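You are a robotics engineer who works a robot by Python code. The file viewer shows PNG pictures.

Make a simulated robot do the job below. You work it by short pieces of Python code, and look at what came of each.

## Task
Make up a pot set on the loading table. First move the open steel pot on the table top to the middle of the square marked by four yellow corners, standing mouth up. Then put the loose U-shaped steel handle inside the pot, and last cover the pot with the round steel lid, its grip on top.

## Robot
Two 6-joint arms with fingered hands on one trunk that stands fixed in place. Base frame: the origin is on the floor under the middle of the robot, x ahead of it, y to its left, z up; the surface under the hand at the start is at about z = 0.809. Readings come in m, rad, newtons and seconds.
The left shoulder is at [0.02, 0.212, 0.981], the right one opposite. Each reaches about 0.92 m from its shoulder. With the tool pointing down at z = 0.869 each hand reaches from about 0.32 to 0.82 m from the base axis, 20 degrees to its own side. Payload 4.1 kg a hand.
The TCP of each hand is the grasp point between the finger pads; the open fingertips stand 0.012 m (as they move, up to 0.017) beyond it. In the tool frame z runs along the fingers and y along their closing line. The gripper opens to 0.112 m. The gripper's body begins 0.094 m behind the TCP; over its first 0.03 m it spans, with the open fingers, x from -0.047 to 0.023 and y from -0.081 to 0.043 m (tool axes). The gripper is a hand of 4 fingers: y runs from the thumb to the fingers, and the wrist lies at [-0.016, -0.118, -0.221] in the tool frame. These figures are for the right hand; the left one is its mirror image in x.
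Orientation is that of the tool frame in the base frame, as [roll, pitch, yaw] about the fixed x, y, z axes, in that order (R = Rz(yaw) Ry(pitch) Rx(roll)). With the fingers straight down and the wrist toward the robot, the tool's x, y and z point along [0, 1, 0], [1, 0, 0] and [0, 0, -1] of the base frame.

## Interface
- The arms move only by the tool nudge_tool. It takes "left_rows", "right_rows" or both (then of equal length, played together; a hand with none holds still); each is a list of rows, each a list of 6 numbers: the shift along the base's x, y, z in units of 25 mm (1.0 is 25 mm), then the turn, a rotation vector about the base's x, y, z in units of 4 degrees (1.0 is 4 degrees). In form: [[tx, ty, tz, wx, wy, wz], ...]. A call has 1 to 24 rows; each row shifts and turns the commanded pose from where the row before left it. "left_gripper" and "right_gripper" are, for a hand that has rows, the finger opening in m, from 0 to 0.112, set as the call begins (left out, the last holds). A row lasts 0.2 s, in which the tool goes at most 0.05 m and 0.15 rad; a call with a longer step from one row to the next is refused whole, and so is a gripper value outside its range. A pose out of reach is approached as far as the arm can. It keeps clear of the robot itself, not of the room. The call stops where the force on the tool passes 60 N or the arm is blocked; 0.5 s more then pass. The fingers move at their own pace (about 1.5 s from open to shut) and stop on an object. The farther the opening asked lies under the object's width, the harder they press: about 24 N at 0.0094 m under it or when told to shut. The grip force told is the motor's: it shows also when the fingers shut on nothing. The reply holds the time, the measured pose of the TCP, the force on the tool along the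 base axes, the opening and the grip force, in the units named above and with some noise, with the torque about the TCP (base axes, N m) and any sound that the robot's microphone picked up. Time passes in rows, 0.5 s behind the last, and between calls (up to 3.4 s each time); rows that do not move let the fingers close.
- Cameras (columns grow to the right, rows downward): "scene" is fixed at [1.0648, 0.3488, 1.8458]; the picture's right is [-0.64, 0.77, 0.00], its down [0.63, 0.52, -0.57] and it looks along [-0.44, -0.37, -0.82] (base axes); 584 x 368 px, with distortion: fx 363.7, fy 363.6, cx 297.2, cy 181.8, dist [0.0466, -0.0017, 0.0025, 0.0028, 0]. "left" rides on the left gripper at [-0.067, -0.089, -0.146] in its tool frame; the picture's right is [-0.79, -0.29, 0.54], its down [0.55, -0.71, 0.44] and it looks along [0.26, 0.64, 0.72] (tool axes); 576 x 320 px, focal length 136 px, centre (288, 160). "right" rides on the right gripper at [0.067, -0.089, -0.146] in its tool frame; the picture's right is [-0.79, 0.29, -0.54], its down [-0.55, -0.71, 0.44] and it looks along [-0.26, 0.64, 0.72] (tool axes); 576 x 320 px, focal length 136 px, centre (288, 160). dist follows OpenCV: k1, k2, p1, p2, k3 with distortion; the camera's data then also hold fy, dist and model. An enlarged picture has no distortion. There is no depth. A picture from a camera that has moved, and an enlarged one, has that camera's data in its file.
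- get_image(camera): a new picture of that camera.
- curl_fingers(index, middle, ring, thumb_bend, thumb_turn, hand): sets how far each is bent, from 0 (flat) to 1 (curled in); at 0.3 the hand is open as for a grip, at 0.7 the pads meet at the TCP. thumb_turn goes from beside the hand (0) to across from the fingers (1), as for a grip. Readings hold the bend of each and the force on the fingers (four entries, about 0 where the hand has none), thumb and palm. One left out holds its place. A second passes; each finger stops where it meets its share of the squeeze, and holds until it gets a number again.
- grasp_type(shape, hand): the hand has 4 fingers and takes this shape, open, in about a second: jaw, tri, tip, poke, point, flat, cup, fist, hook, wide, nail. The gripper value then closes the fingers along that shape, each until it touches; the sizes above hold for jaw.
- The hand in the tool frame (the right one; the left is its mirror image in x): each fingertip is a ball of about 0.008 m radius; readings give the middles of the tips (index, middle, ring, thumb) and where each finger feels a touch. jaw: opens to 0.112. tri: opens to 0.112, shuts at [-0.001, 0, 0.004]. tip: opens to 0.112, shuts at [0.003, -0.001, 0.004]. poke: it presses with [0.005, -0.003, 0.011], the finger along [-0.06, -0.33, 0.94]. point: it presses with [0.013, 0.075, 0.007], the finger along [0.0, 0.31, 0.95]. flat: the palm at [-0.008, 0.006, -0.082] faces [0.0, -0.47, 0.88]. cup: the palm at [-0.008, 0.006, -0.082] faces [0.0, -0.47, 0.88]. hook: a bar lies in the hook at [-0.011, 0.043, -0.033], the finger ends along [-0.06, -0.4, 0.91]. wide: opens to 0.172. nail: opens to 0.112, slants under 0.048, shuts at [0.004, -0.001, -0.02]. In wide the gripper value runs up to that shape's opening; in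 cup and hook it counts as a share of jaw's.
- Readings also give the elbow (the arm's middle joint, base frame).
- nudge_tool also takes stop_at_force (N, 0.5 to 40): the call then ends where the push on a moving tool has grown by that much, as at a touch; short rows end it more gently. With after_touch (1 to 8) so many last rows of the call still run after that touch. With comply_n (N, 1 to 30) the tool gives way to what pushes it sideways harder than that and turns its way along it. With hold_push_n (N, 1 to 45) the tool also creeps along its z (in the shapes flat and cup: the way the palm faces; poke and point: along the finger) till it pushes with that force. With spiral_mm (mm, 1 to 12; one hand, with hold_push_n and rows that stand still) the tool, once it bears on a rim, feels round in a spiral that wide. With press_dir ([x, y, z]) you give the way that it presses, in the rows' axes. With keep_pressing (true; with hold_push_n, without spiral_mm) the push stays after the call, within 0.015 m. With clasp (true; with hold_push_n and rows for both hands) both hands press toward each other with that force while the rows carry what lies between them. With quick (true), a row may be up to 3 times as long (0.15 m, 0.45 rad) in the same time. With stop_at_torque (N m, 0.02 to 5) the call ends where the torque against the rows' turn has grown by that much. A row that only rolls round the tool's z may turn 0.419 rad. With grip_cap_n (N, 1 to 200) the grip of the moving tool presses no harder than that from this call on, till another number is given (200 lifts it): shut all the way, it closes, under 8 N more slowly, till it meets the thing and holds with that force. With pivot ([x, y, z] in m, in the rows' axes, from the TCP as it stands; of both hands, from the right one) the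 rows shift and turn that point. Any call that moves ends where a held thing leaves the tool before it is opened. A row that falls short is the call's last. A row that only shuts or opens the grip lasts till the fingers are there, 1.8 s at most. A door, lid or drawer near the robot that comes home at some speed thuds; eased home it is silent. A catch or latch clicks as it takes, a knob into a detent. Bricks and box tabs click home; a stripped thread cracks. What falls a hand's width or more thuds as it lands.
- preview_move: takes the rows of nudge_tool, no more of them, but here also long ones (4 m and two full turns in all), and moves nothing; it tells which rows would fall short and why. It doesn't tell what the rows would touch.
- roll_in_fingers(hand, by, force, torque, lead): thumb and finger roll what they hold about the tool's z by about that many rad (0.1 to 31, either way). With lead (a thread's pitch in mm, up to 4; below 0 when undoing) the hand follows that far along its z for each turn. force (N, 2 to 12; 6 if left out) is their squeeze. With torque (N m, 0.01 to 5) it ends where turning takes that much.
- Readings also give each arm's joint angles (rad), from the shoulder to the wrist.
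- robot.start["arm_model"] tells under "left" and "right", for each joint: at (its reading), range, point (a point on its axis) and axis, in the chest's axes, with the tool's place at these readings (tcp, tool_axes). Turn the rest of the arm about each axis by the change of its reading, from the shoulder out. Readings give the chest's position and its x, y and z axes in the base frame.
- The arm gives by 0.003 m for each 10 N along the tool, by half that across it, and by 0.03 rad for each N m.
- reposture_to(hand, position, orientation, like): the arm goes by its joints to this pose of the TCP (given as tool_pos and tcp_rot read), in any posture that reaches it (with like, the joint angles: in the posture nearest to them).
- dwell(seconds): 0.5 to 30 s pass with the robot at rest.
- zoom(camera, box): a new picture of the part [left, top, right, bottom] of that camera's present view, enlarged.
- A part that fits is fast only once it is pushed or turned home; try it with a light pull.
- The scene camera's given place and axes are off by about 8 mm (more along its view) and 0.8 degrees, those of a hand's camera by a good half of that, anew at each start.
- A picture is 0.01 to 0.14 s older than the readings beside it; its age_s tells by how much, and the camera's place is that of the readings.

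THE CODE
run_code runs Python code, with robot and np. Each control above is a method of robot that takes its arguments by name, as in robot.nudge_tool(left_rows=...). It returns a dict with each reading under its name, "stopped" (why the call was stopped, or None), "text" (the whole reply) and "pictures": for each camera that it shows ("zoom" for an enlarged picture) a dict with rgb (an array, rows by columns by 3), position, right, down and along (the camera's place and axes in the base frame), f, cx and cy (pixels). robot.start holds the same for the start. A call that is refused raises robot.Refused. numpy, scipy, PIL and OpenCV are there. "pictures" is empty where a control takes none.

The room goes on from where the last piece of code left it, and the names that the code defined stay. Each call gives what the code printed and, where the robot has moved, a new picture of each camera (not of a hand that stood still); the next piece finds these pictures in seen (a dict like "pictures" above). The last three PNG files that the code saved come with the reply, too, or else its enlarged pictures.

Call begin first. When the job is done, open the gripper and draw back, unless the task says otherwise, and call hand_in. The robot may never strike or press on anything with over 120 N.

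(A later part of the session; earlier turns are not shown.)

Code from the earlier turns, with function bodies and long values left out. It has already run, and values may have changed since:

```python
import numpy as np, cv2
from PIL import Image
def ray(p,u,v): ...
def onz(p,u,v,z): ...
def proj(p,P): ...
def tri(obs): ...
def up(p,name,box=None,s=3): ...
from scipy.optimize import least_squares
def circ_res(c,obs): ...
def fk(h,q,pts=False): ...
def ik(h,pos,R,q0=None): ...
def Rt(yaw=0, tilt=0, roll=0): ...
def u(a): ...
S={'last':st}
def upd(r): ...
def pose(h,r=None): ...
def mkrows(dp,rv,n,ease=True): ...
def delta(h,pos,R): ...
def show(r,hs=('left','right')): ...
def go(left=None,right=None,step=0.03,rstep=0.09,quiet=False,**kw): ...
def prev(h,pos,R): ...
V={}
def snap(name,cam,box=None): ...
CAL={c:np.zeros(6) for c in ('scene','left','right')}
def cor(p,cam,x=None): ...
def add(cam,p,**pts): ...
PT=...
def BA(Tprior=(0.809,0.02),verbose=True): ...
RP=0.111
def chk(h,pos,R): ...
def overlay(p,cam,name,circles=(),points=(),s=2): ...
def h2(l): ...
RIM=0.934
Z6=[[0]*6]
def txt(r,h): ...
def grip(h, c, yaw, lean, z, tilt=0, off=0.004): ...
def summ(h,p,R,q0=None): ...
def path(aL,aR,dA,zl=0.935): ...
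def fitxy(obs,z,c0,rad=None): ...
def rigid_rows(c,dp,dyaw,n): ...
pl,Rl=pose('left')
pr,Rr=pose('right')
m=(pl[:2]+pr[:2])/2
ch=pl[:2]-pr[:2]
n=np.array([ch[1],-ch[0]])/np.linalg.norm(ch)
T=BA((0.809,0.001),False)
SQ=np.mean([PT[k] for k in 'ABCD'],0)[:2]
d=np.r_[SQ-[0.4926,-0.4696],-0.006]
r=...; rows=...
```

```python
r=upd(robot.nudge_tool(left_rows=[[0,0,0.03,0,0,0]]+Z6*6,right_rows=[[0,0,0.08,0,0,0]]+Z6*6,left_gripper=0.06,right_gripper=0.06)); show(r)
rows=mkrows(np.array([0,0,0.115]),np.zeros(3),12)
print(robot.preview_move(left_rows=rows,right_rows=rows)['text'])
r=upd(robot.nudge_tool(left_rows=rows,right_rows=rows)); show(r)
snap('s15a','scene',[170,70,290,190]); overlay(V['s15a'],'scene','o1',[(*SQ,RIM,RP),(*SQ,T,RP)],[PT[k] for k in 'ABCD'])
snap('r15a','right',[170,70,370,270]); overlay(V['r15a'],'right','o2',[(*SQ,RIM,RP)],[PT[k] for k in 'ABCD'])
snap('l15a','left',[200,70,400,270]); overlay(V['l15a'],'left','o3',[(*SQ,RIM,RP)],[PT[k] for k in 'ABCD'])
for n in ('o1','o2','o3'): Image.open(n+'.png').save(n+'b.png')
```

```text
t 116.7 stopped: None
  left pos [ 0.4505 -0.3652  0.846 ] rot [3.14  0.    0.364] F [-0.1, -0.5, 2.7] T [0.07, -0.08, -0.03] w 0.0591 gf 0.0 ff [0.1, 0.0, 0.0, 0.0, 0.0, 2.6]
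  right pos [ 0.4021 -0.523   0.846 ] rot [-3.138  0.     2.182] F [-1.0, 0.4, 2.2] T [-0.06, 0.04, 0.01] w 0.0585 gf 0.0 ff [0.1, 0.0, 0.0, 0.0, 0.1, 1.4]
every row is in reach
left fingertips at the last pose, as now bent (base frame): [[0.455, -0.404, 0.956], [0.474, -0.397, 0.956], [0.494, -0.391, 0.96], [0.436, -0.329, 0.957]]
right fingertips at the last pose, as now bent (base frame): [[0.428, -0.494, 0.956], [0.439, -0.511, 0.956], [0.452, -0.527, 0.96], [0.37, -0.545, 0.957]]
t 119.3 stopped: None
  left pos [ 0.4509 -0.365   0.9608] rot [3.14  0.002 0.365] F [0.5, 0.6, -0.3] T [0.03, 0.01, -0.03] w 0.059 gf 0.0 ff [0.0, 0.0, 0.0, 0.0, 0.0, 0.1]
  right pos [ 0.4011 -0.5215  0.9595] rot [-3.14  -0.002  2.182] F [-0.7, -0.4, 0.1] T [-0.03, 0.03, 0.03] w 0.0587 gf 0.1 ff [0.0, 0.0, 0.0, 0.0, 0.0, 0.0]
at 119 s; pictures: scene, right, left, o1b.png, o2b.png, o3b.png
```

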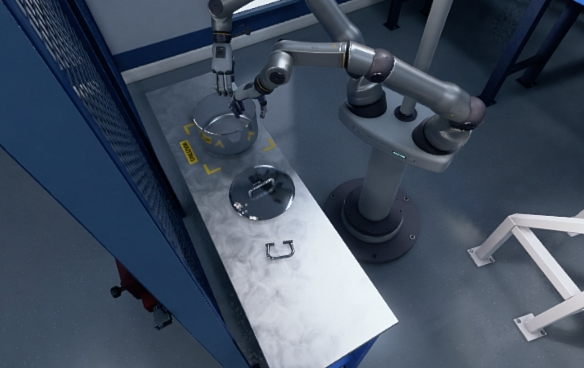

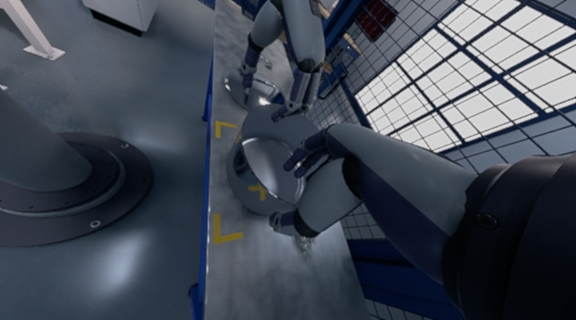

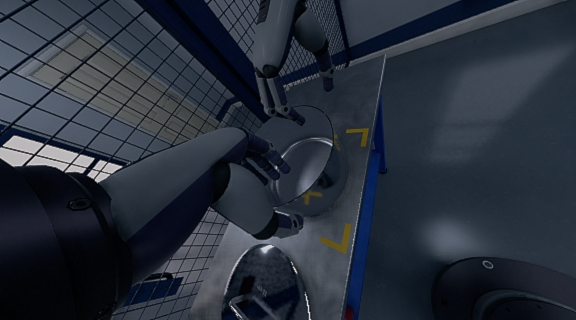

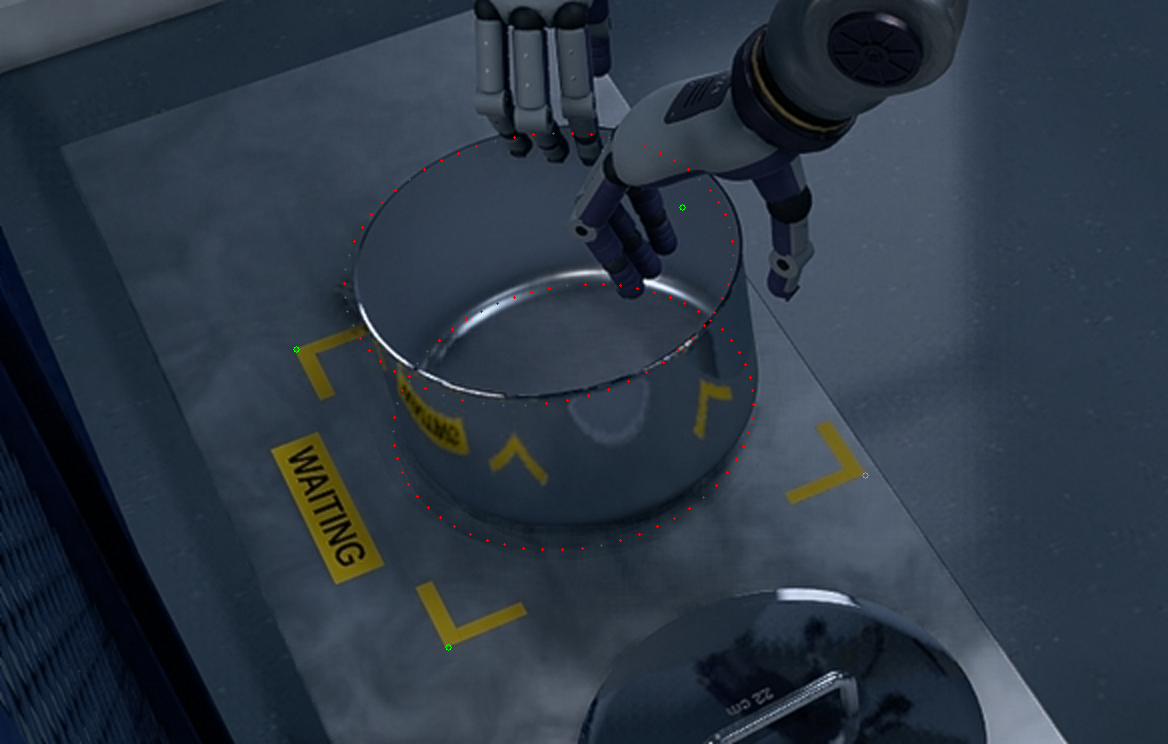

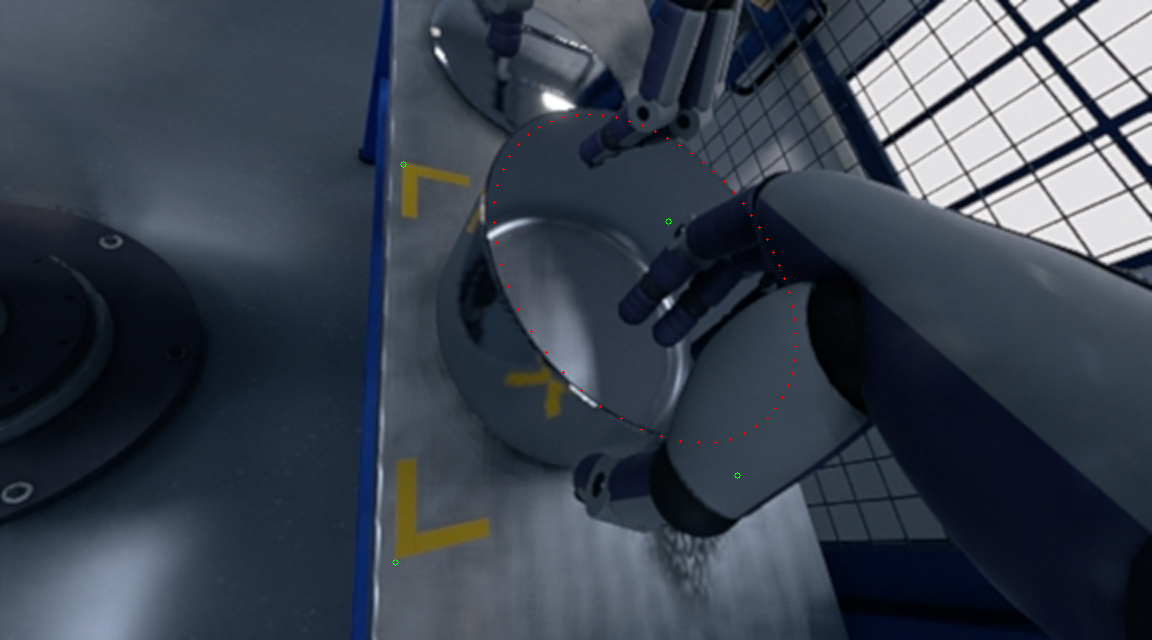

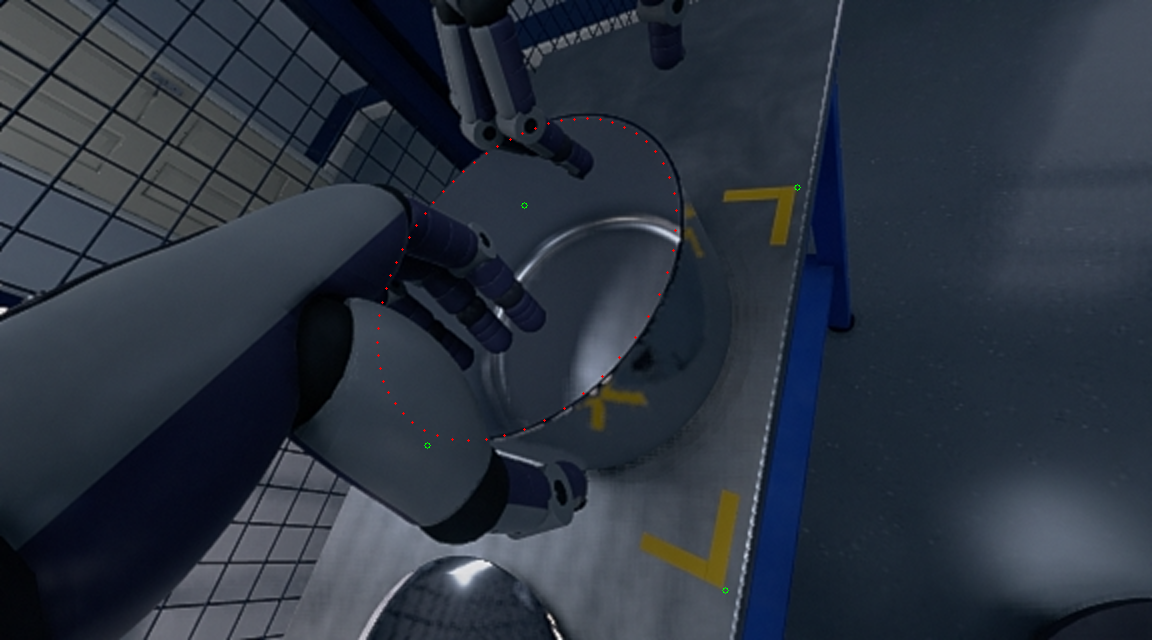

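```python
obs=[(cor(V['s15a'],'scene'),h2([(354,280),(372,220),(420,173),(470,145),(712,180),(741,235),(730,293),(680,349),(600,386),(510,398),(430,380),(375,335)])),
     (cor(V['r15a'],'right'),h2([(486,200),(500,155),(540,118),(580,108),(487,240),(505,298),(545,358),(600,408),(650,433)])),
     (cor(V['l15a'],'left'),h2([(560,118),(600,115),(650,134),(678,180),(681,240),(660,305),(620,365),(560,413),(500,438),(440,196)]))]
s=least_squares(circ_res,[0.49,-0.46,0.93,0.11],args=(obs,));print(s.x,s.fun)
POT2=s.x.copy(); print(POT2[:2]-SQ)
pl,Rl=pose('left');pr,Rr=pose('right')
r=go(left=(pl+[-0.02,0.06,0.06],Rl),right=(pr+[-0.04,-0.03,0.06],Rr))
print(chk('left',[0.62,0.03,0.97],Rt(-30)))
r=go(left=([0.62,0.05,0.97],Rt(-30)))
snap('l16a','left',[270,90,410,210]); snap('s16a','scene',[255,228,307,272])
```

```text
[ 0.4905 -0.4641  0.9366  0.1102] [-0.0002  0.     -0.0007  0.0007 -0.0005  0.0009  0.0009  0.0005 -0.0004
  0.0009  0.0008 -0.001  -0.0002 -0.0006 -0.0003  0.0011  0.0001  0.0003
 -0.0002  0.0001  0.0002  0.0007  0.0007  0.0006 -0.0004 -0.0006 -0.0006
 -0.0002 -0.001  -0.0005 -0.001 ]
[-0.0052  0.0025]
t 121.0 stopped: None
  left pos [ 0.4308 -0.3045  1.0198] rot [3.14  0.002 0.365] F [0.1, -0.2, -0.4] T [-0.01, -0.04, 0.02] w 0.059 gf 0.1 ff [0.0, 0.0, 0.1, 0.0, 0.0, 0.0]
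  right pos [ 0.3604 -0.5521  1.0216] rot [-3.141  0.     2.179] F [0.1, -0.1, 0.7] T [-0.01, -0.03, 0.0] w 0.0587 gf 0.0 ff [0.0, 0.0, 0.0, 0.0, 0.0, 0.1]
(array([-0.44,  0.69,  0.  ,  1.48, -0.45,  0.51,  0.16]), np.float64(0.0))
t 124.8 stopped: None
  left pos [0.6186 0.0492 0.9691] rot [-3.141  0.     1.045] F [0.4, 0.3, 0.5] T [0.0, 0.01, 0.03] w 0.059 gf 0.0 ff [0.0, 0.0, 0.1, 0.0, 0.0, 0.0]
at 125 s; pictures: scene, right, left, l16a.png, s16a.png
```

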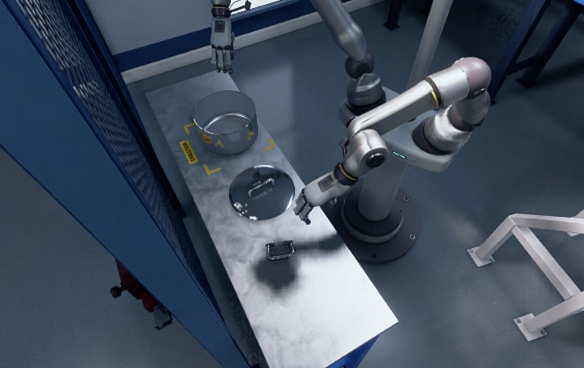

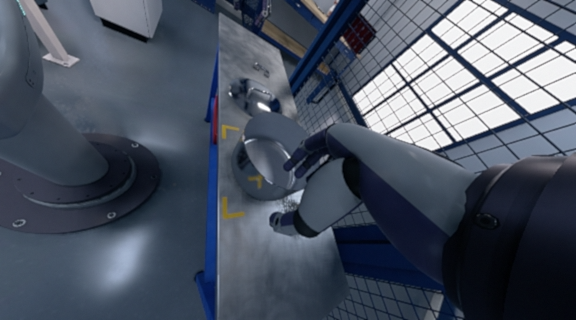

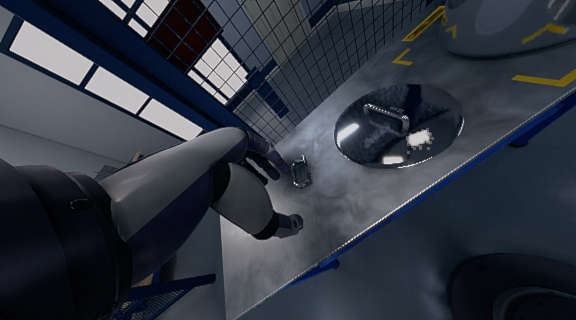

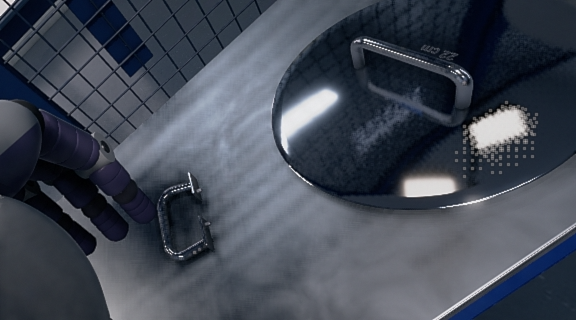

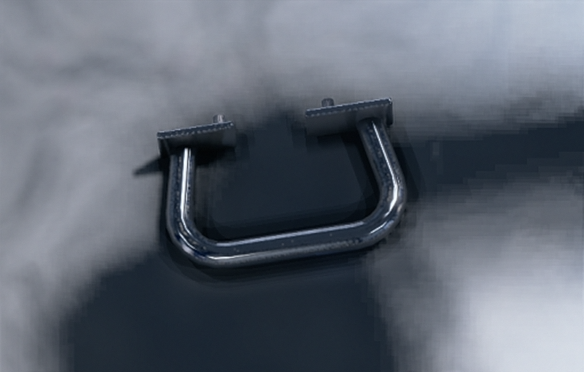

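```python
ps=cor(V['s16a'],'scene');plc=cor(V['l16a'],'left')
print('plate corners',[onz(ps,a,b,0.829) for a,b in [(157,134),(233,124),(306,112),(391,100)]])
print(tri([(ps,157,134),(plc,191,173)]))
L1a,L1b=onz(ps,182,155,0.819),onz(ps,181,222,0.8155)
L2a,L2b=onz(ps,372,125,0.819),onz(ps,394,190,0.8155)
B1,B2=onz(ps,220,254,0.814),onz(ps,360,233,0.814)
print(L1a,L1b,L2a,L2b,B1,B2)
print('bar dir',np.degrees(np.arctan2(*(B1-B2)[[1,0]])),'leg dirs',np.degrees(np.arctan2(*(L1b-L1a)[[1,0]])),np.degrees(np.arctan2(*(L2b-L2a)[[1,0]])),np.linalg.norm(L1a-L2a),np.linalg.norm(L1b-L2b))
print('bar dia',np.linalg.norm(onz(ps,290,232,0.814)-onz(ps,293,257,0.814)))
HC=(L1a+L1b+L2a+L2b)/4;print(HC)
overlay(V['l16a'],'left','o2',[],[L1a,L1b,L2a,L2b,B1,B2,HC])
for yaw in (-41,49):
  for z in (0.822,0.9,0.98): print('R handle',yaw,z,chk('right',[HC[0],HC[1],z],Rt(yaw)),chk('left',[HC[0],HC[1],z],Rt(yaw)))
for yaw in (-90,-75,-60,-41,0,20):
  for z in (0.825,0.98): print('pot',yaw,z,chk('right',np.r_[POT2[:2]+0.015*u(yaw),z],Rt(yaw)),chk('left',np.r_[POT2[:2]+0.015*u(yaw),z],Rt(yaw))[1])
```

```text
plate corners [array([ 0.7484, -0.0435,  0.829 ]), array([ 0.7281, -0.0249,  0.829 ]), array([ 0.7078, -0.0076,  0.829 ]), array([0.6847, 0.0131, 0.829 ])]
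(array([ 0.7471, -0.0448,  0.8249]), [array([0.8, 0.5]), array([ 0.1, -0.2])])
[ 0.7457 -0.0348  0.819 ] [ 0.7643 -0.0188  0.8155] [0.6931 0.0109 0.819 ] [0.7065 0.0324 0.8155] [ 0.7642 -0.0003  0.814 ] [0.7265 0.0332 0.814 ]
bar dir -41.58039981418341 leg dirs 40.61876085016766 58.04652488804867 0.06966594360392951 0.0772315992992857
bar dia 0.009656888548007296
[ 0.7274 -0.0026  0.8173]
R handle -41 0.822 (array([-0.37,  1.53,  0.  ,  0.05,  2.25, -1.35, -2.05]), np.float64(0.0102)) (array([-0.31,  1.25,  0.  ,  0.69, -0.07,  0.71, -0.44]), np.float64(0.0))
R handle -41 0.9 (array([-0.41,  1.42,  0.  ,  0.05,  2.26, -1.43, -2.11]), np.float64(0.0192)) (array([-0.35,  1.24,  0.  ,  0.48, -0.08,  0.95, -0.42]), np.float64(0.0))
R handle -41 0.98 (array([-0.44,  1.31,  0.  ,  0.05,  2.26, -1.49, -2.16]), np.float64(0.0351)) (array([-0.39,  1.23,  0.  ,  0.25, -0.1 ,  1.16, -0.39]), np.float64(0.0132))
R handle 49 0.822 (array([-0.29,  1.33,  0.  ,  0.47,  0.04,  0.9 , -0.66]), np.float64(0.0)) (array([-0.5 ,  1.53,  0.  ,  0.41, -0.98,  1.32,  1.59]), np.float64(0.013))
R handle 49 0.9 (array([-0.33,  1.33,  0.  ,  0.22,  0.02,  1.14, -0.61]), np.float64(0.005)) (array([-0.54,  1.43,  0.  ,  0.4 , -0.96,  1.39,  1.52]), np.float64(0.0218))
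R handle 49 0.98 (array([-0.37,  1.22,  0.  ,  0.23, -0.01,  1.21, -0.56]), np.float64(0.0212)) (array([-0.57,  1.32,  0.  ,  0.4 , -0.96,  1.45,  1.46]), np.float64(0.0375))
pot -90 0.825 (array([ 0.3 ,  0.61,  0.  ,  1.53,  1.95, -1.04, -1.19]), np.float64(0.0)) 0.0752
pot -90 0.98 (array([ 0.08,  0.38,  0.  ,  1.76, -1.1 ,  1.21,  2.03]), np.float64(0.0)) 0.096
pot -75 0.825 (array([ 0.32,  0.56,  0.  ,  1.62,  1.86, -0.86, -1.33]), np.float64(0.0)) 0.0608
pot -75 0.98 (array([ 0.11,  0.31,  0.  ,  1.87, -1.2 ,  1.03,  1.87]), np.float64(0.0)) 0.0822
pot -60 0.825 (array([ 0.36,  0.52,  0.  ,  1.69,  1.79, -0.67, -1.5 ]), np.float64(0.0)) 0.0507
pot -60 0.98 (array([ 0.16,  0.25,  0.  ,  1.94, -1.27,  0.83,  1.69]), np.float64(0.0)) 0.0728
pot -41 0.825 (array([ 0.44,  0.47,  0.  ,  1.73,  1.8 , -0.41, -1.82]), np.float64(0.0)) 0.046
pot -41 0.98 (array([ 0.23,  0.21,  0.  ,  1.98, -1.26,  0.58,  1.37]), np.float64(0.0)) 0.0686
pot 0 0.825 (array([ 0.42,  0.46,  0.  ,  1.88, -0.1 ,  0.08, -0.44]), np.float64(0.0)) 0.0698
pot 0 0.98 (array([ 0.3 ,  0.24,  0.  ,  1.69, -0.18,  0.5 , -0.29]), np.float64(0.0)) 0.0913
pot 20 0.825 (array([ 0.48,  0.51,  0.  ,  1.62,  0.44,  0.47, -1.28]), np.float64(0.0)) 0.0936
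pot 20 0.98 (array([ 0.36,  0.31,  0.  ,  1.46,  0.18,  0.78, -0.91]), np.float64(0.0)) 0.1144
at 125 s; pictures: o2.png
```

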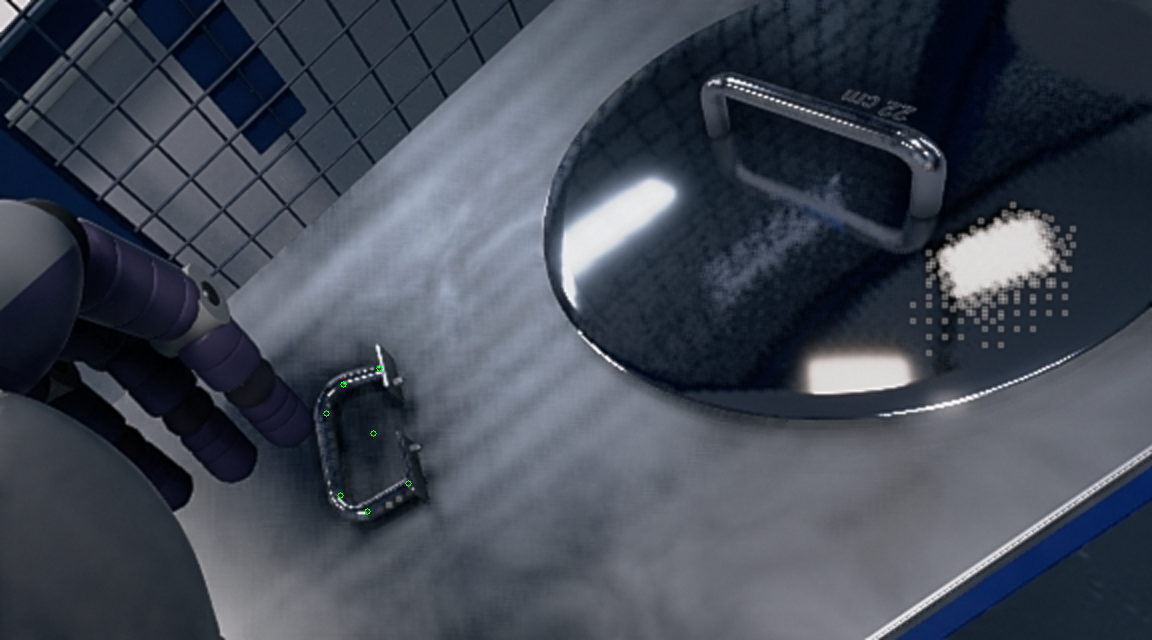

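```python
r=go(left=([0.66,0.24,0.93],Rt(-35)))
BAR=(B1+B2)/2; Rh=Rt(48.5,6)
print(BAR,[chk('right',[BAR[0],BAR[1],z],Rh) for z in (0.82,0.86,0.9)])
r=go(right=([0.60,-0.12,1.02],Rt(48.5,6)))
r=upd(robot.grasp_type(shape='tri',hand='right'))
r=upd(robot.nudge_tool(right_rows=Z6*7,right_gripper=0.03)); txt(r,'right')
print(prev('right',[BAR[0],BAR[1],0.865],Rh))
```

```text
t 127.2 stopped: None
  left pos [0.661  0.2401 0.9315] rot [-3.14   0.     0.963] F [0.4, 0.1, 1.0] T [0.0, 0.01, -0.01] w 0.059 gf 0.0 ff [0.0, 0.1, 0.0, 0.0, 0.0, 0.0]
[0.7453 0.0164 0.814 ] [(array([-0.28,  1.38,  0.  ,  0.4 ,  0.13,  0.84, -0.71]), np.float64(0.0)), (array([-0.3 ,  1.41,  0.  ,  0.2 ,  0.1 ,  1.01, -0.66]), np.float64(0.0004)), (array([-0.32,  1.35,  0.  ,  0.21,  0.08,  1.05, -0.63]), np.float64(0.0053))]
t 131.6 stopped: None
  right pos [ 0.6034 -0.1199  1.0197] rot [3.04  0.004 2.411] F [0.6, -0.3, 0.6] T [0.0, 0.02, 0.01] w 0.0589 gf 0.1 ff [0.0, 0.1, 0.0, 0.0, 0.0, 0.0]
clock: 135.5
right_tool_pos: [0.6031, -0.12, 1.0196]
right_tcp_rot: [3.04, 0.002, 2.41]
right_wrist_force: [-0.9, 0.3, -0.1]
right_mean force: [0.04, 0.13, 0.14]
right_torque: [0.02, -0.01, -0.02]
right_grip_width: 0.0294
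right_finger_force: 0.0
right_shape: tri
right_bend: [0.59, 0.59, 0.94, 0.6, 1.0]
right_finger forces: [0.0, 0.0, 0.0, 0.1, 0.1, 0.0]
right_fingertips: [[0.0089, 0.0235, 0.0044], [-0.0111, 0.024, 0.0036], [-0.0273, -0.0214, -0.0446], [-0.0009, -0.0241, 0.0028]]
right_joint angles: [-0.248, 0.548, 0.0, 1.325, 0.154, 0.752, -0.766]
right_elbow: [0.2413, -0.26, 1.2806]
right joints allow a turn about the tool's z of: [0.349, -0.873]
every row is in reach
right fingertips at the last pose, as now bent (base frame): [[0.754, 0.038, 0.863], [0.768, 0.026, 0.863], [0.748, -0.022, 0.907], [0.729, -0.002, 0.859]]
at 136 s; pictures: scene, right, left
```

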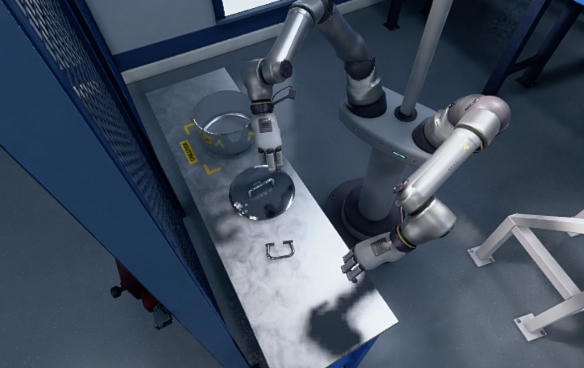

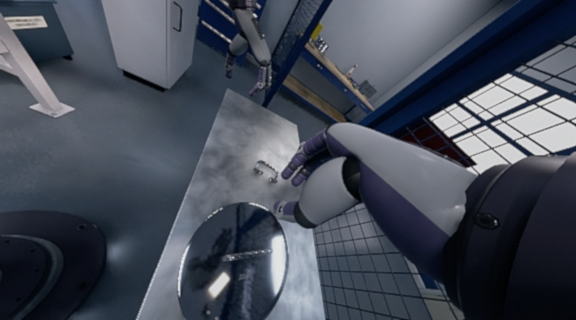

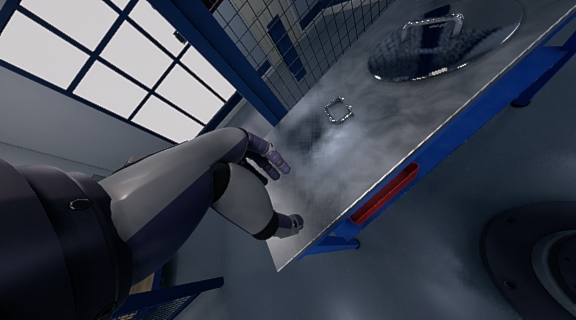

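```python
snap('r17lid','right',[165,195,300,320]); snap('l17lid','left',[360,0,530,95])
Rh=Rt(48.5,3.5)
r=go(right=([0.70,-0.02,0.91],Rh))
r=go(right=([BAR[0],BAR[1],0.848],Rh),step=0.012,right_gripper=0.026)
snap('r18a','right',[230,140,350,260]); overlay(V['r18a'],'right','o1',[],[L1a,L1b,L2a,L2b,B1,B2,BAR])
snap('l18a','left',[300,70,380,140]); overlay(V['l18a'],'left','o2',[],[L1a,L1b,L2a,L2b,B1,B2,BAR])
snap('s18a','scene',[245,215,315,275])
```

```text
t 137.7 stopped: None
  right pos [ 0.6977 -0.0206  0.9102] rot [ 3.076 -0.003  2.421] F [0.8, -1.0, 0.2] T [0.01, -0.01, 0.01] w 0.0294 gf 0.1 ff [0.1, 0.0, 0.0, 0.0, 0.1, 0.0]
t 139.8 stopped: None
  right pos [0.7387 0.0101 0.8566] rot [3.078 0.004 2.42 ] F [0.3, -0.3, -0.6] T [-0.01, -0.01, -0.01] w 0.0256 gf 0.1 ff [0.1, 0.1, 0.0, 0.0, 0.1, 0.0]
at 140 s; pictures: scene, right, l18a.png, o2.png, s18a.png
```

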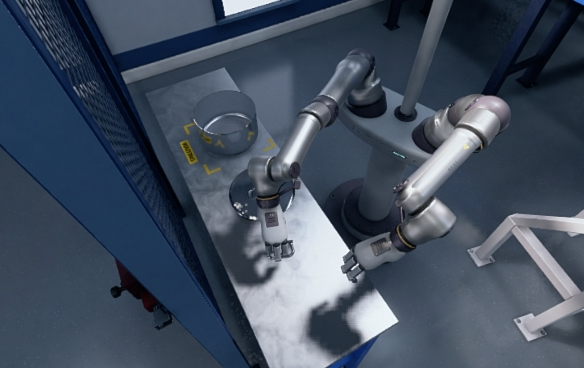

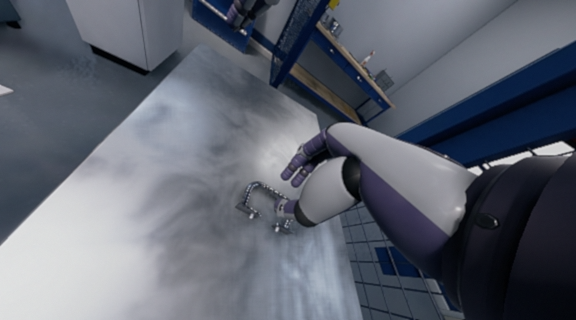

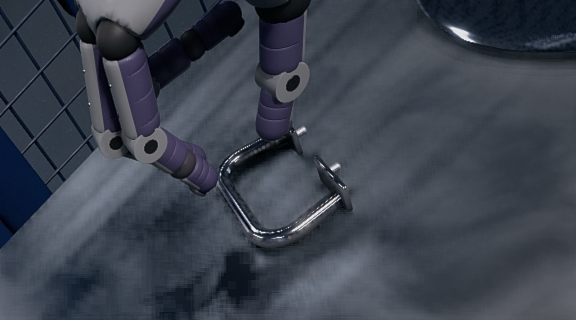

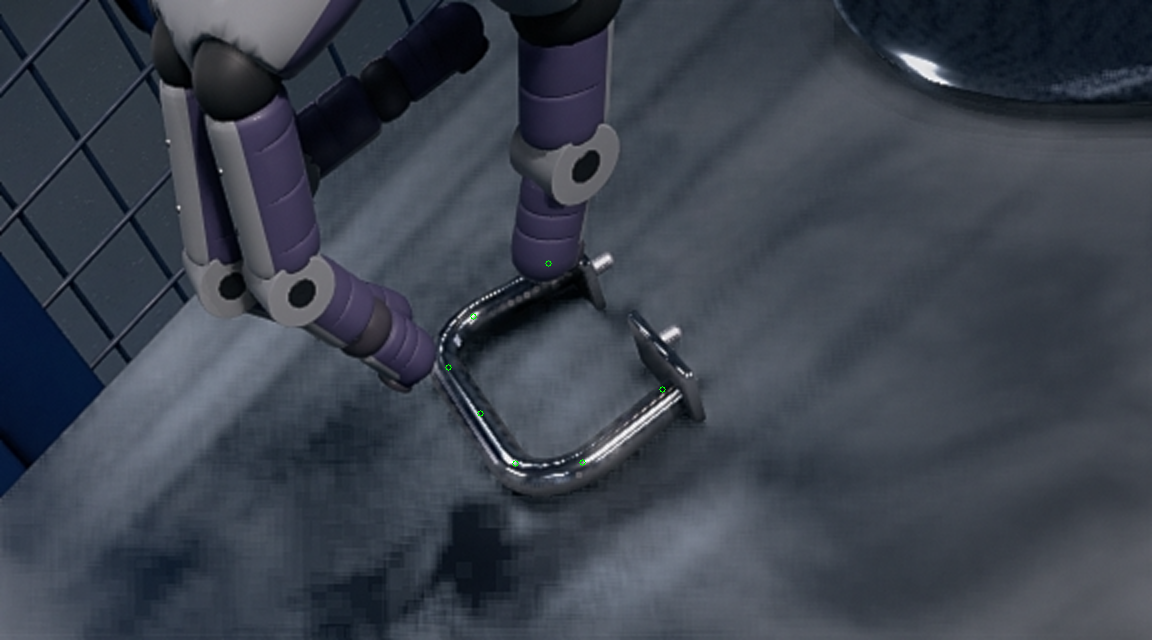

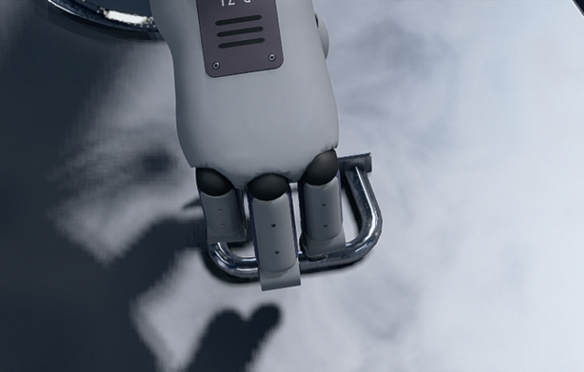

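```python
print(r['text'].split('\n')[-3:])
r=upd(robot.dwell(seconds=1.0)); txt(r,'right')
print(prev('right',[BAR[0],BAR[1],0.82],Rh))
Image.open('o1.png').save('o1b.png')
```

```text
["right joints allow a turn about the tool's z of: [0.0, 0.0]", 'chest position: [0.0001, -0.0004, 0.9809]', 'chest axes: [[1.0, 0.0, 0.0], [0.0, 1.0, 0.0], [0.0, 0.0, 1.0]]']
clock: 140.8
right_tool_pos: [0.7387, 0.0101, 0.8567]
right_tcp_rot: [3.078, 0.004, 2.422]
right_wrist_force: [0.1, -0.6, 0.2]
right_mean force: [0.06, 0.07, 0.26]
right_torque: [0.03, 0.02, -0.04]
right_grip_width: 0.0256
right_finger_force: 0.1
right_shape: tri
right_bend: [0.6, 0.61, 0.93, 0.61, 1.0]
right_finger forces: [0.0, 0.0, 0.0, 0.0, 0.0, 0.0]
right_fingertips: [[0.0083, 0.0211, 0.0046], [-0.0107, 0.0218, 0.0036], [-0.0273, -0.0214, -0.0446], [-0.0009, -0.0222, 0.0029]]
right_joint angles: [-0.304, 1.372, 0.0, 0.284, 0.072, 0.995, -0.656]
right_elbow: [0.3755, -0.1235, 1.0541]
right hand would fall short: row 6 (row 6: the arm is stretched; short by 0.005 m and 0.0 rad; no clear posture reaches the last pose from here; it does with the tool turned by [0.192, -0.175, 0.0] rad about the base axes)
right fingertips at the last pose, as now bent (base frame): [[0.753, 0.038, 0.815], [0.768, 0.026, 0.815], [0.75, -0.019, 0.862], [0.731, 0.001, 0.814]]
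at 141 s; pictures: scene, o1b.png
```

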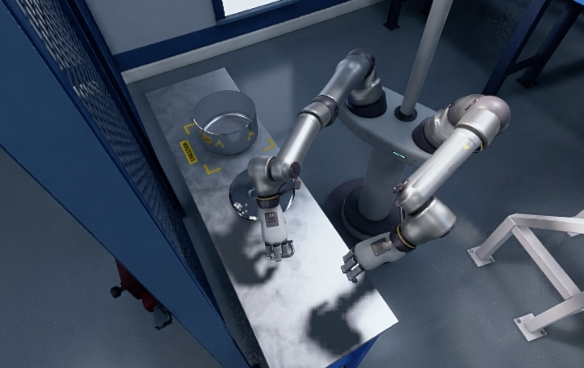

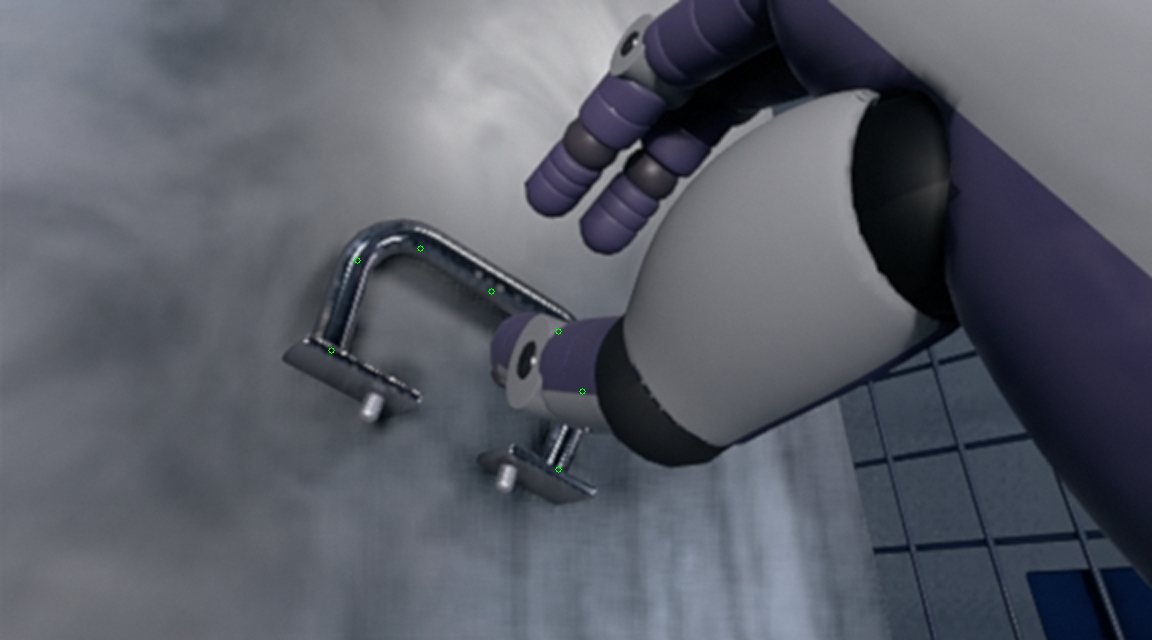

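```python
r=go(right=([0.66,-0.06,0.93],Rh))
r=go(right=([0.46,-0.25,1.04],Rt(0)))
a_,b_=u(48.5),u(-41.5)
HG=0.486*a_+(HC[:2]@b_)*b_; print(HG,HC)
print('left',[chk('left',[*HG,z],Rt(-41.5)) for z in (0.82,0.86)])
for c in ([0.63,0.02],[0.62,0.0]):
  for yaw in (-41.5,-30):
    print(c,yaw,'L',chk('left',[*c,0.82],Rt(yaw)),'R',chk('right',[*c,0.82],Rt(yaw)),chk('right',[*c,0.95],Rt(yaw)))
print(S['last']['right_joint angles'])
```

```text
t 142.7 stopped: None
  right pos [ 0.6585 -0.0574  0.928 ] rot [ 3.083 -0.003  2.41 ] F [0.1, 0.2, -0.6] T [0.0, -0.01, 0.0] w 0.0256 gf 0.0 ff [0.0, 0.0, 0.0, 0.0, 0.0, 0.0]
t 145.7 stopped: None
  right pos [ 0.4619 -0.2515  1.0399] rot [-3.138 -0.005  1.576] F [-0.3, 0.2, -0.5] T [0.01, 0.04, 0.0] w 0.0256 gf 0.1 ff [0.0, 0.1, 0.1, 0.0, 0.0, 0.1]
[0.7313 0.0019] [ 0.7274 -0.0026  0.8173]
left [(array([-0.3 ,  1.28,  0.  ,  0.64, -0.06,  0.75, -0.47]), np.float64(0.0)), (array([-0.32,  1.26,  0.  ,  0.55, -0.06,  0.85, -0.46]), np.float64(0.0))]
[0.63, 0.02] -41.5 L (array([-0.33,  0.92,  0.  ,  1.49, -0.19,  0.26, -0.31]), np.float64(0.0)) R (array([-0.57,  1.13,  0.  ,  1.39, -1.17,  1.03,  2.06]), np.float64(0.0)) (array([-0.65,  1.01,  0.  ,  1.17, -0.99,  1.24,  1.77]), np.float64(0.0))
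[0.63, 0.02] -30 L (array([-0.23,  0.87,  0.  ,  1.75, -1.75,  0.11,  1.33]), np.float64(0.0)) R (array([-0.54,  1.06,  0.  ,  1.53, -1.3 ,  0.88,  2.01]), np.float64(0.0)) (array([-0.63,  0.93,  0.  ,  1.32, -1.04,  1.07,  1.67]), np.float64(0.0))
[0.62, 0.0] -41.5 L (array([-0.36,  0.91,  0.  ,  1.55, -0.32,  0.21, -0.15]), np.float64(0.0)) R (array([-0.55,  1.07,  0.  ,  1.51, -1.22,  1.  ,  2.12]), np.float64(0.0)) (array([-0.63,  0.94,  0.  ,  1.31, -1.02,  1.19,  1.82]), np.float64(0.0))
[0.62, 0.0] -30 L (array([-0.25,  0.88,  0.  ,  1.77, -1.88,  0.13,  1.48]), np.float64(0.0)) R (array([-0.51,  1.01,  0.  ,  1.63, -1.37,  0.86,  2.07]), np.float64(0.0)) (array([-0.61,  0.87,  0.  ,  1.44, -1.08,  1.03,  1.72]), np.float64(0.0))
[-0.25, 0.021, 0.0, 2.149, -0.888, 0.553, 0.801]
at 146 s; pictures: scene, right
```

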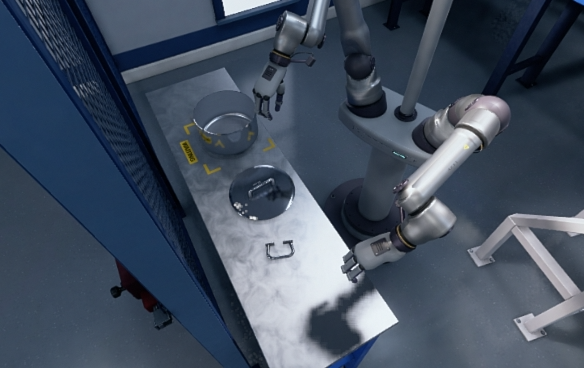

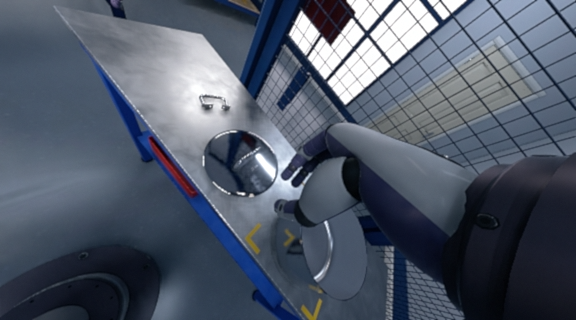

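```python
Rs=Rt(-41.5)
r=upd(robot.grasp_type(shape='tri',hand='left'))
r=go(left=([HG[0]-0.03,HG[1]+0.04,0.90],Rs),left_gripper=0.104)
r=go(left=([HG[0],HG[1],0.845],Rs),step=0.012); txt(r,'left')
def tips(h,r=None):
    r=r or S['last']; p,R=pose(h,r); return np.array([p+R@np.array(t) for t in r[h+'_fingertips']])
tp=tips('left'); print(tp); dn=[np.r_[t[:2],0.817] for t in tp[[0,1,3]]]
snap('r19a','right',[175,65,255,125]); overlay(V['r19a'],'right','o1',[],dn)
snap('l19a','left',[250,140,360,260]); overlay(V['l19a'],'left','o2',[],dn)
snap('s19a','scene',[245,215,315,275]); overlay(V['s19a'],'scene','o3',[],dn)
for n in ('o1','o2','o3'): Image.open(n+'.png').save(n+'b.png')
```

```text
t 149.0 stopped: None
  left pos [0.7    0.043  0.9008] rot [ 3.141 -0.001  0.855] F [-0.7, 0.5, 0.1] T [0.0, -0.02, -0.02] w 0.1049 gf 0.0 ff [0.1, 0.1, 0.0, 0.0, 0.0, 0.0]
t 151.3 stopped: None
  left pos [0.7306 0.0005 0.8442] rot [-3.142  0.001  0.843] F [0.2, -0.1, 0.7] T [0.0, 0.0, 0.03] w 0.1049 gf 0.0 ff [0.1, 0.0, 0.0, 0.0, 0.0, 0.0]
clock: 151.3
left_tool_pos: [0.7306, 0.0005, 0.8442]
left_tcp_rot: [-3.142, 0.001, 0.843]
left_wrist_force: [0.2, -0.1, 0.7]
left_torque: [0.0, 0.0, 0.03]
left_grip_width: 0.1049
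left_finger_force: 0.0
left_shape: tri
left_bend: [0.32, 0.33, 0.94, 0.33, 0.97]
left_finger forces: [0.1, 0.0, 0.0, 0.0, 0.0, 0.0]
left_fingertips: [[-0.012, 0.0585, 0.0051], [0.0111, 0.0595, 0.0046], [0.0273, -0.0208, -0.0463], [0.0006, -0.0597, 0.0035]]
left_joint angles: [-0.318, 1.26, 0.0, 0.593, -0.061, 0.81, -0.463]
left_elbow: [0.3677, 0.128, 1.0959]
left joints allow a turn about the tool's z of: [0.0, -0.175]
[[ 0.7663 -0.0474  0.8391]
 [ 0.7824 -0.0308  0.8396]
 [ 0.7332  0.0348  0.8905]
 [ 0.6864  0.0407  0.8407]]
at 151 s; pictures: scene, left, o1b.png, o2b.png, o3b.png
```

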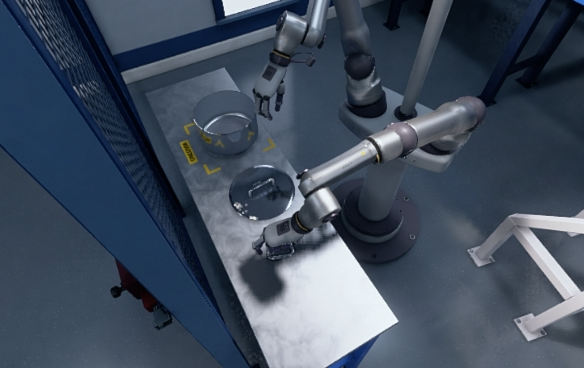

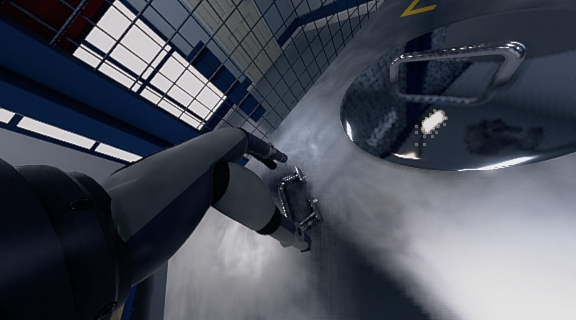

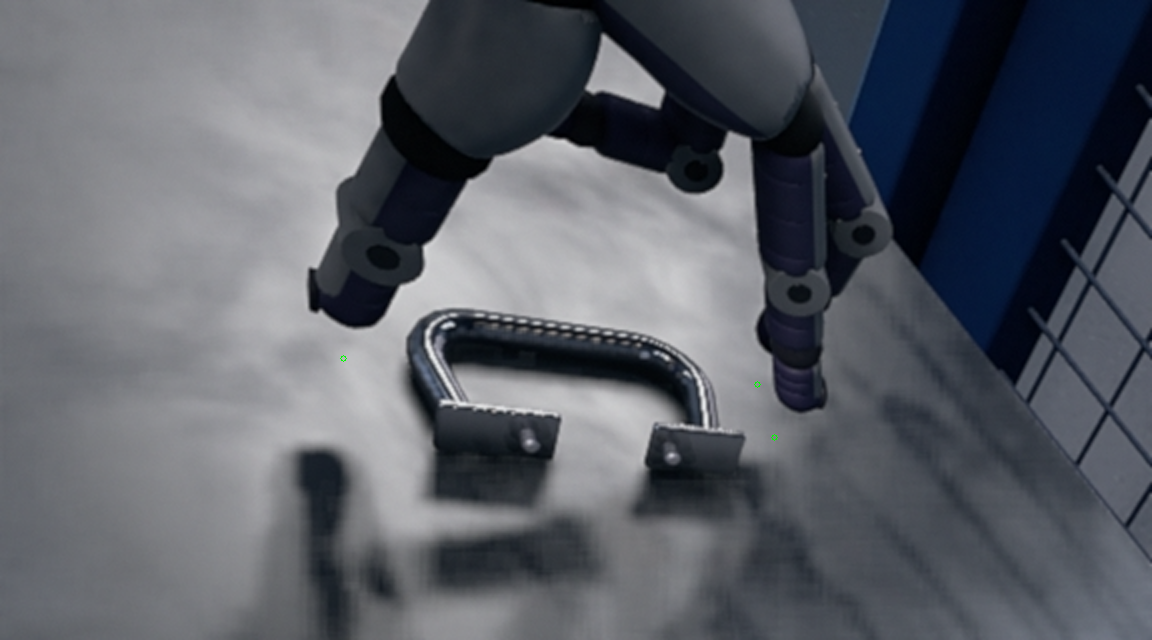

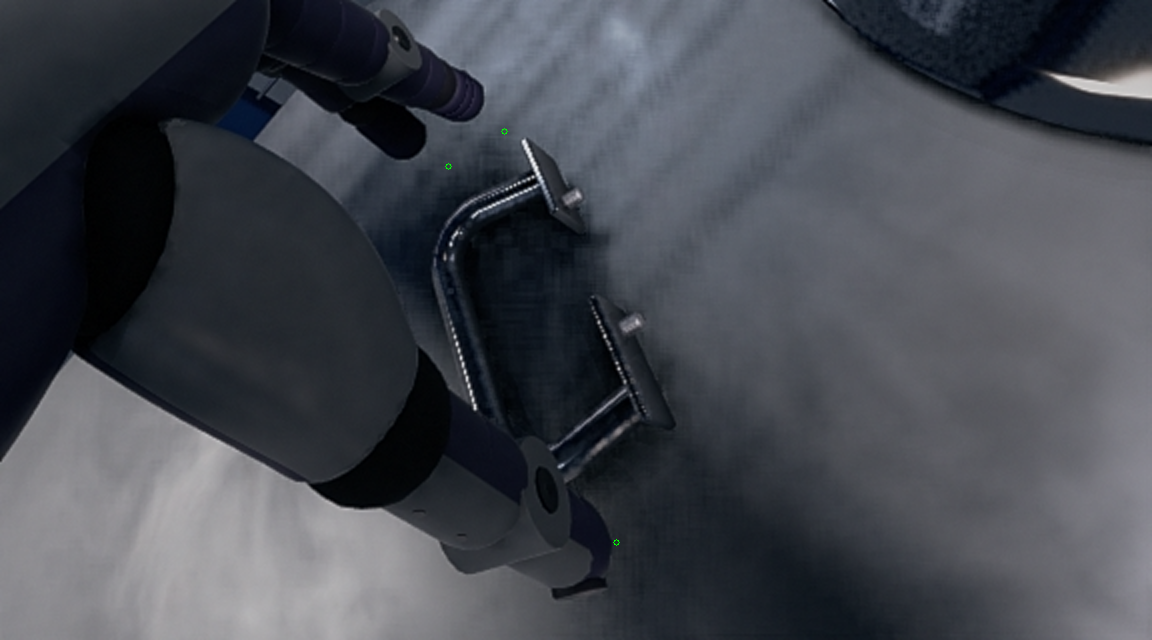

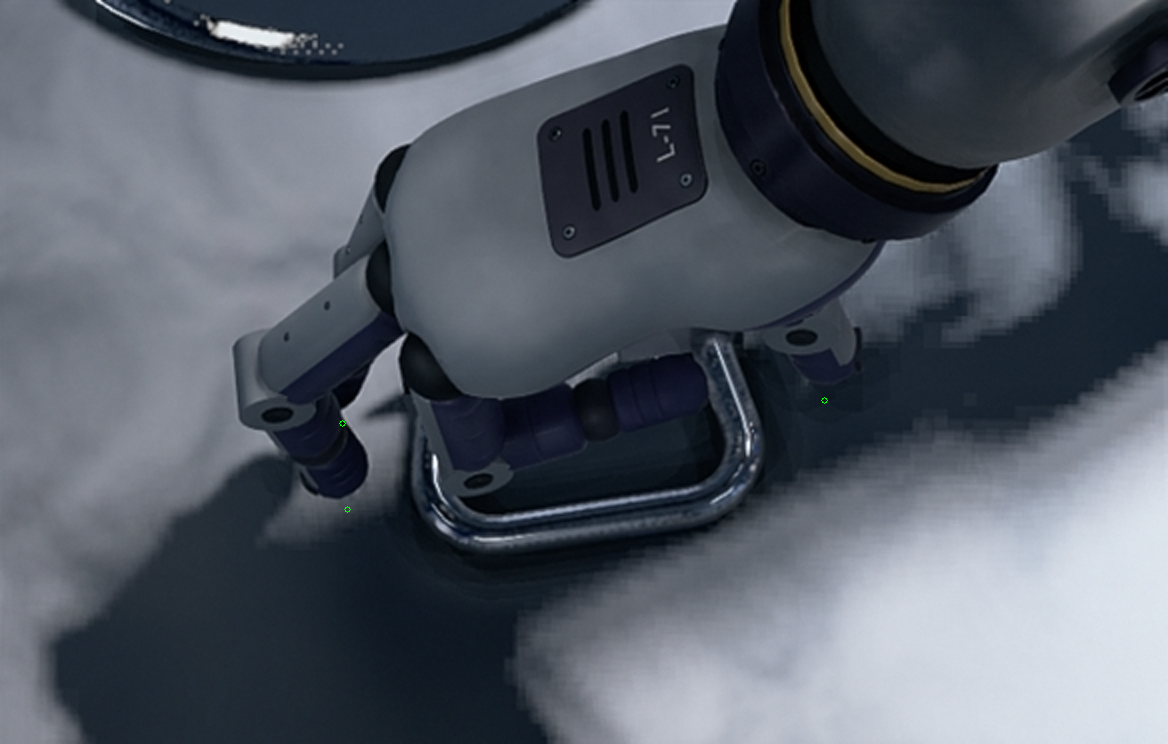

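```python
snap('l19lid','left',[335,5,576,180])
r=go(left=([HG[0],HG[1],0.818],Rs),step=0.002,stop_at_force=2.5,left_gripper=0.098)
print(tips('left'))
r=upd(robot.nudge_tool(left_rows=[[0,0,0.04,0,0,0]]+Z6*2))
r=upd(robot.nudge_tool(left_rows=Z6*8,left_gripper=0.0,grip_cap_n=10)); txt(r,'left'); print(tips('left'))
snap('r20a','right',[175,65,255,125]); snap('l20a','left',[250,140,360,260])
```

```text
t 155.5 stopped: stopped in row 17 (left hand): the force on the tool changed by as much as was asked; the commanded pose now lies on the row's line, as far along as the tool got
  left pos [0.7326 0.0017 0.8222] rot [ 3.138 -0.003  0.842] F [-0.4, 0.7, 1.1] T [-0.01, -0.09, 0.02] w 0.0983 gf 0.0 ff [0.0, 0.8, 0.0, 0.0, 0.0, 0.1]
[[ 0.7675 -0.0446  0.8188]
 [ 0.7816 -0.0284  0.8186]
 [ 0.735   0.0359  0.8685]
 [ 0.6897  0.0404  0.8182]]
clock: 158.1
left_tool_pos: [0.733, 0.0022, 0.8222]
left_tcp_rot: [3.14, -0.001, 0.846]
left_wrist_force: [0.0, -0.1, 3.0]
left_mean force: [0.19, -0.06, 1.43]
left_torque: [-0.04, -0.05, 0.02]
left_grip_width: 0.0804
left_finger_force: 10.0
left_shape: tri
left_bend: [0.42, 0.41, 1.0, 0.41, 0.99]
left_finger forces: [4.9, 4.4, 0.1, 0.0, 8.6, 0.1]
left_fingertips: [[-0.0098, 0.046, 0.0062], [0.0108, 0.0482, 0.0043], [0.027, -0.0247, -0.0597], [0.0004, -0.0476, 0.0041]]
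left_touch: [[-0.0087, 0.0413, 0.006], [0.009, 0.0432, 0.0058], -, [0.0007, -0.0427, 0.0059]]
left_joint angles: [-0.304, 1.279, 0.0, 0.627, -0.056, 0.757, -0.476]
left_elbow: [0.3727, 0.1324, 1.086]
left joints allow a turn about the tool's z of: [0.0, -0.175]
[[ 0.761  -0.0356  0.8161]
 [ 0.7763 -0.0217  0.818 ]
 [ 0.7323  0.0388  0.8819]
 [ 0.6976  0.0341  0.818 ]]
at 158 s; pictures: scene, left, l19lid.png, r20a.png, l20a.png
```

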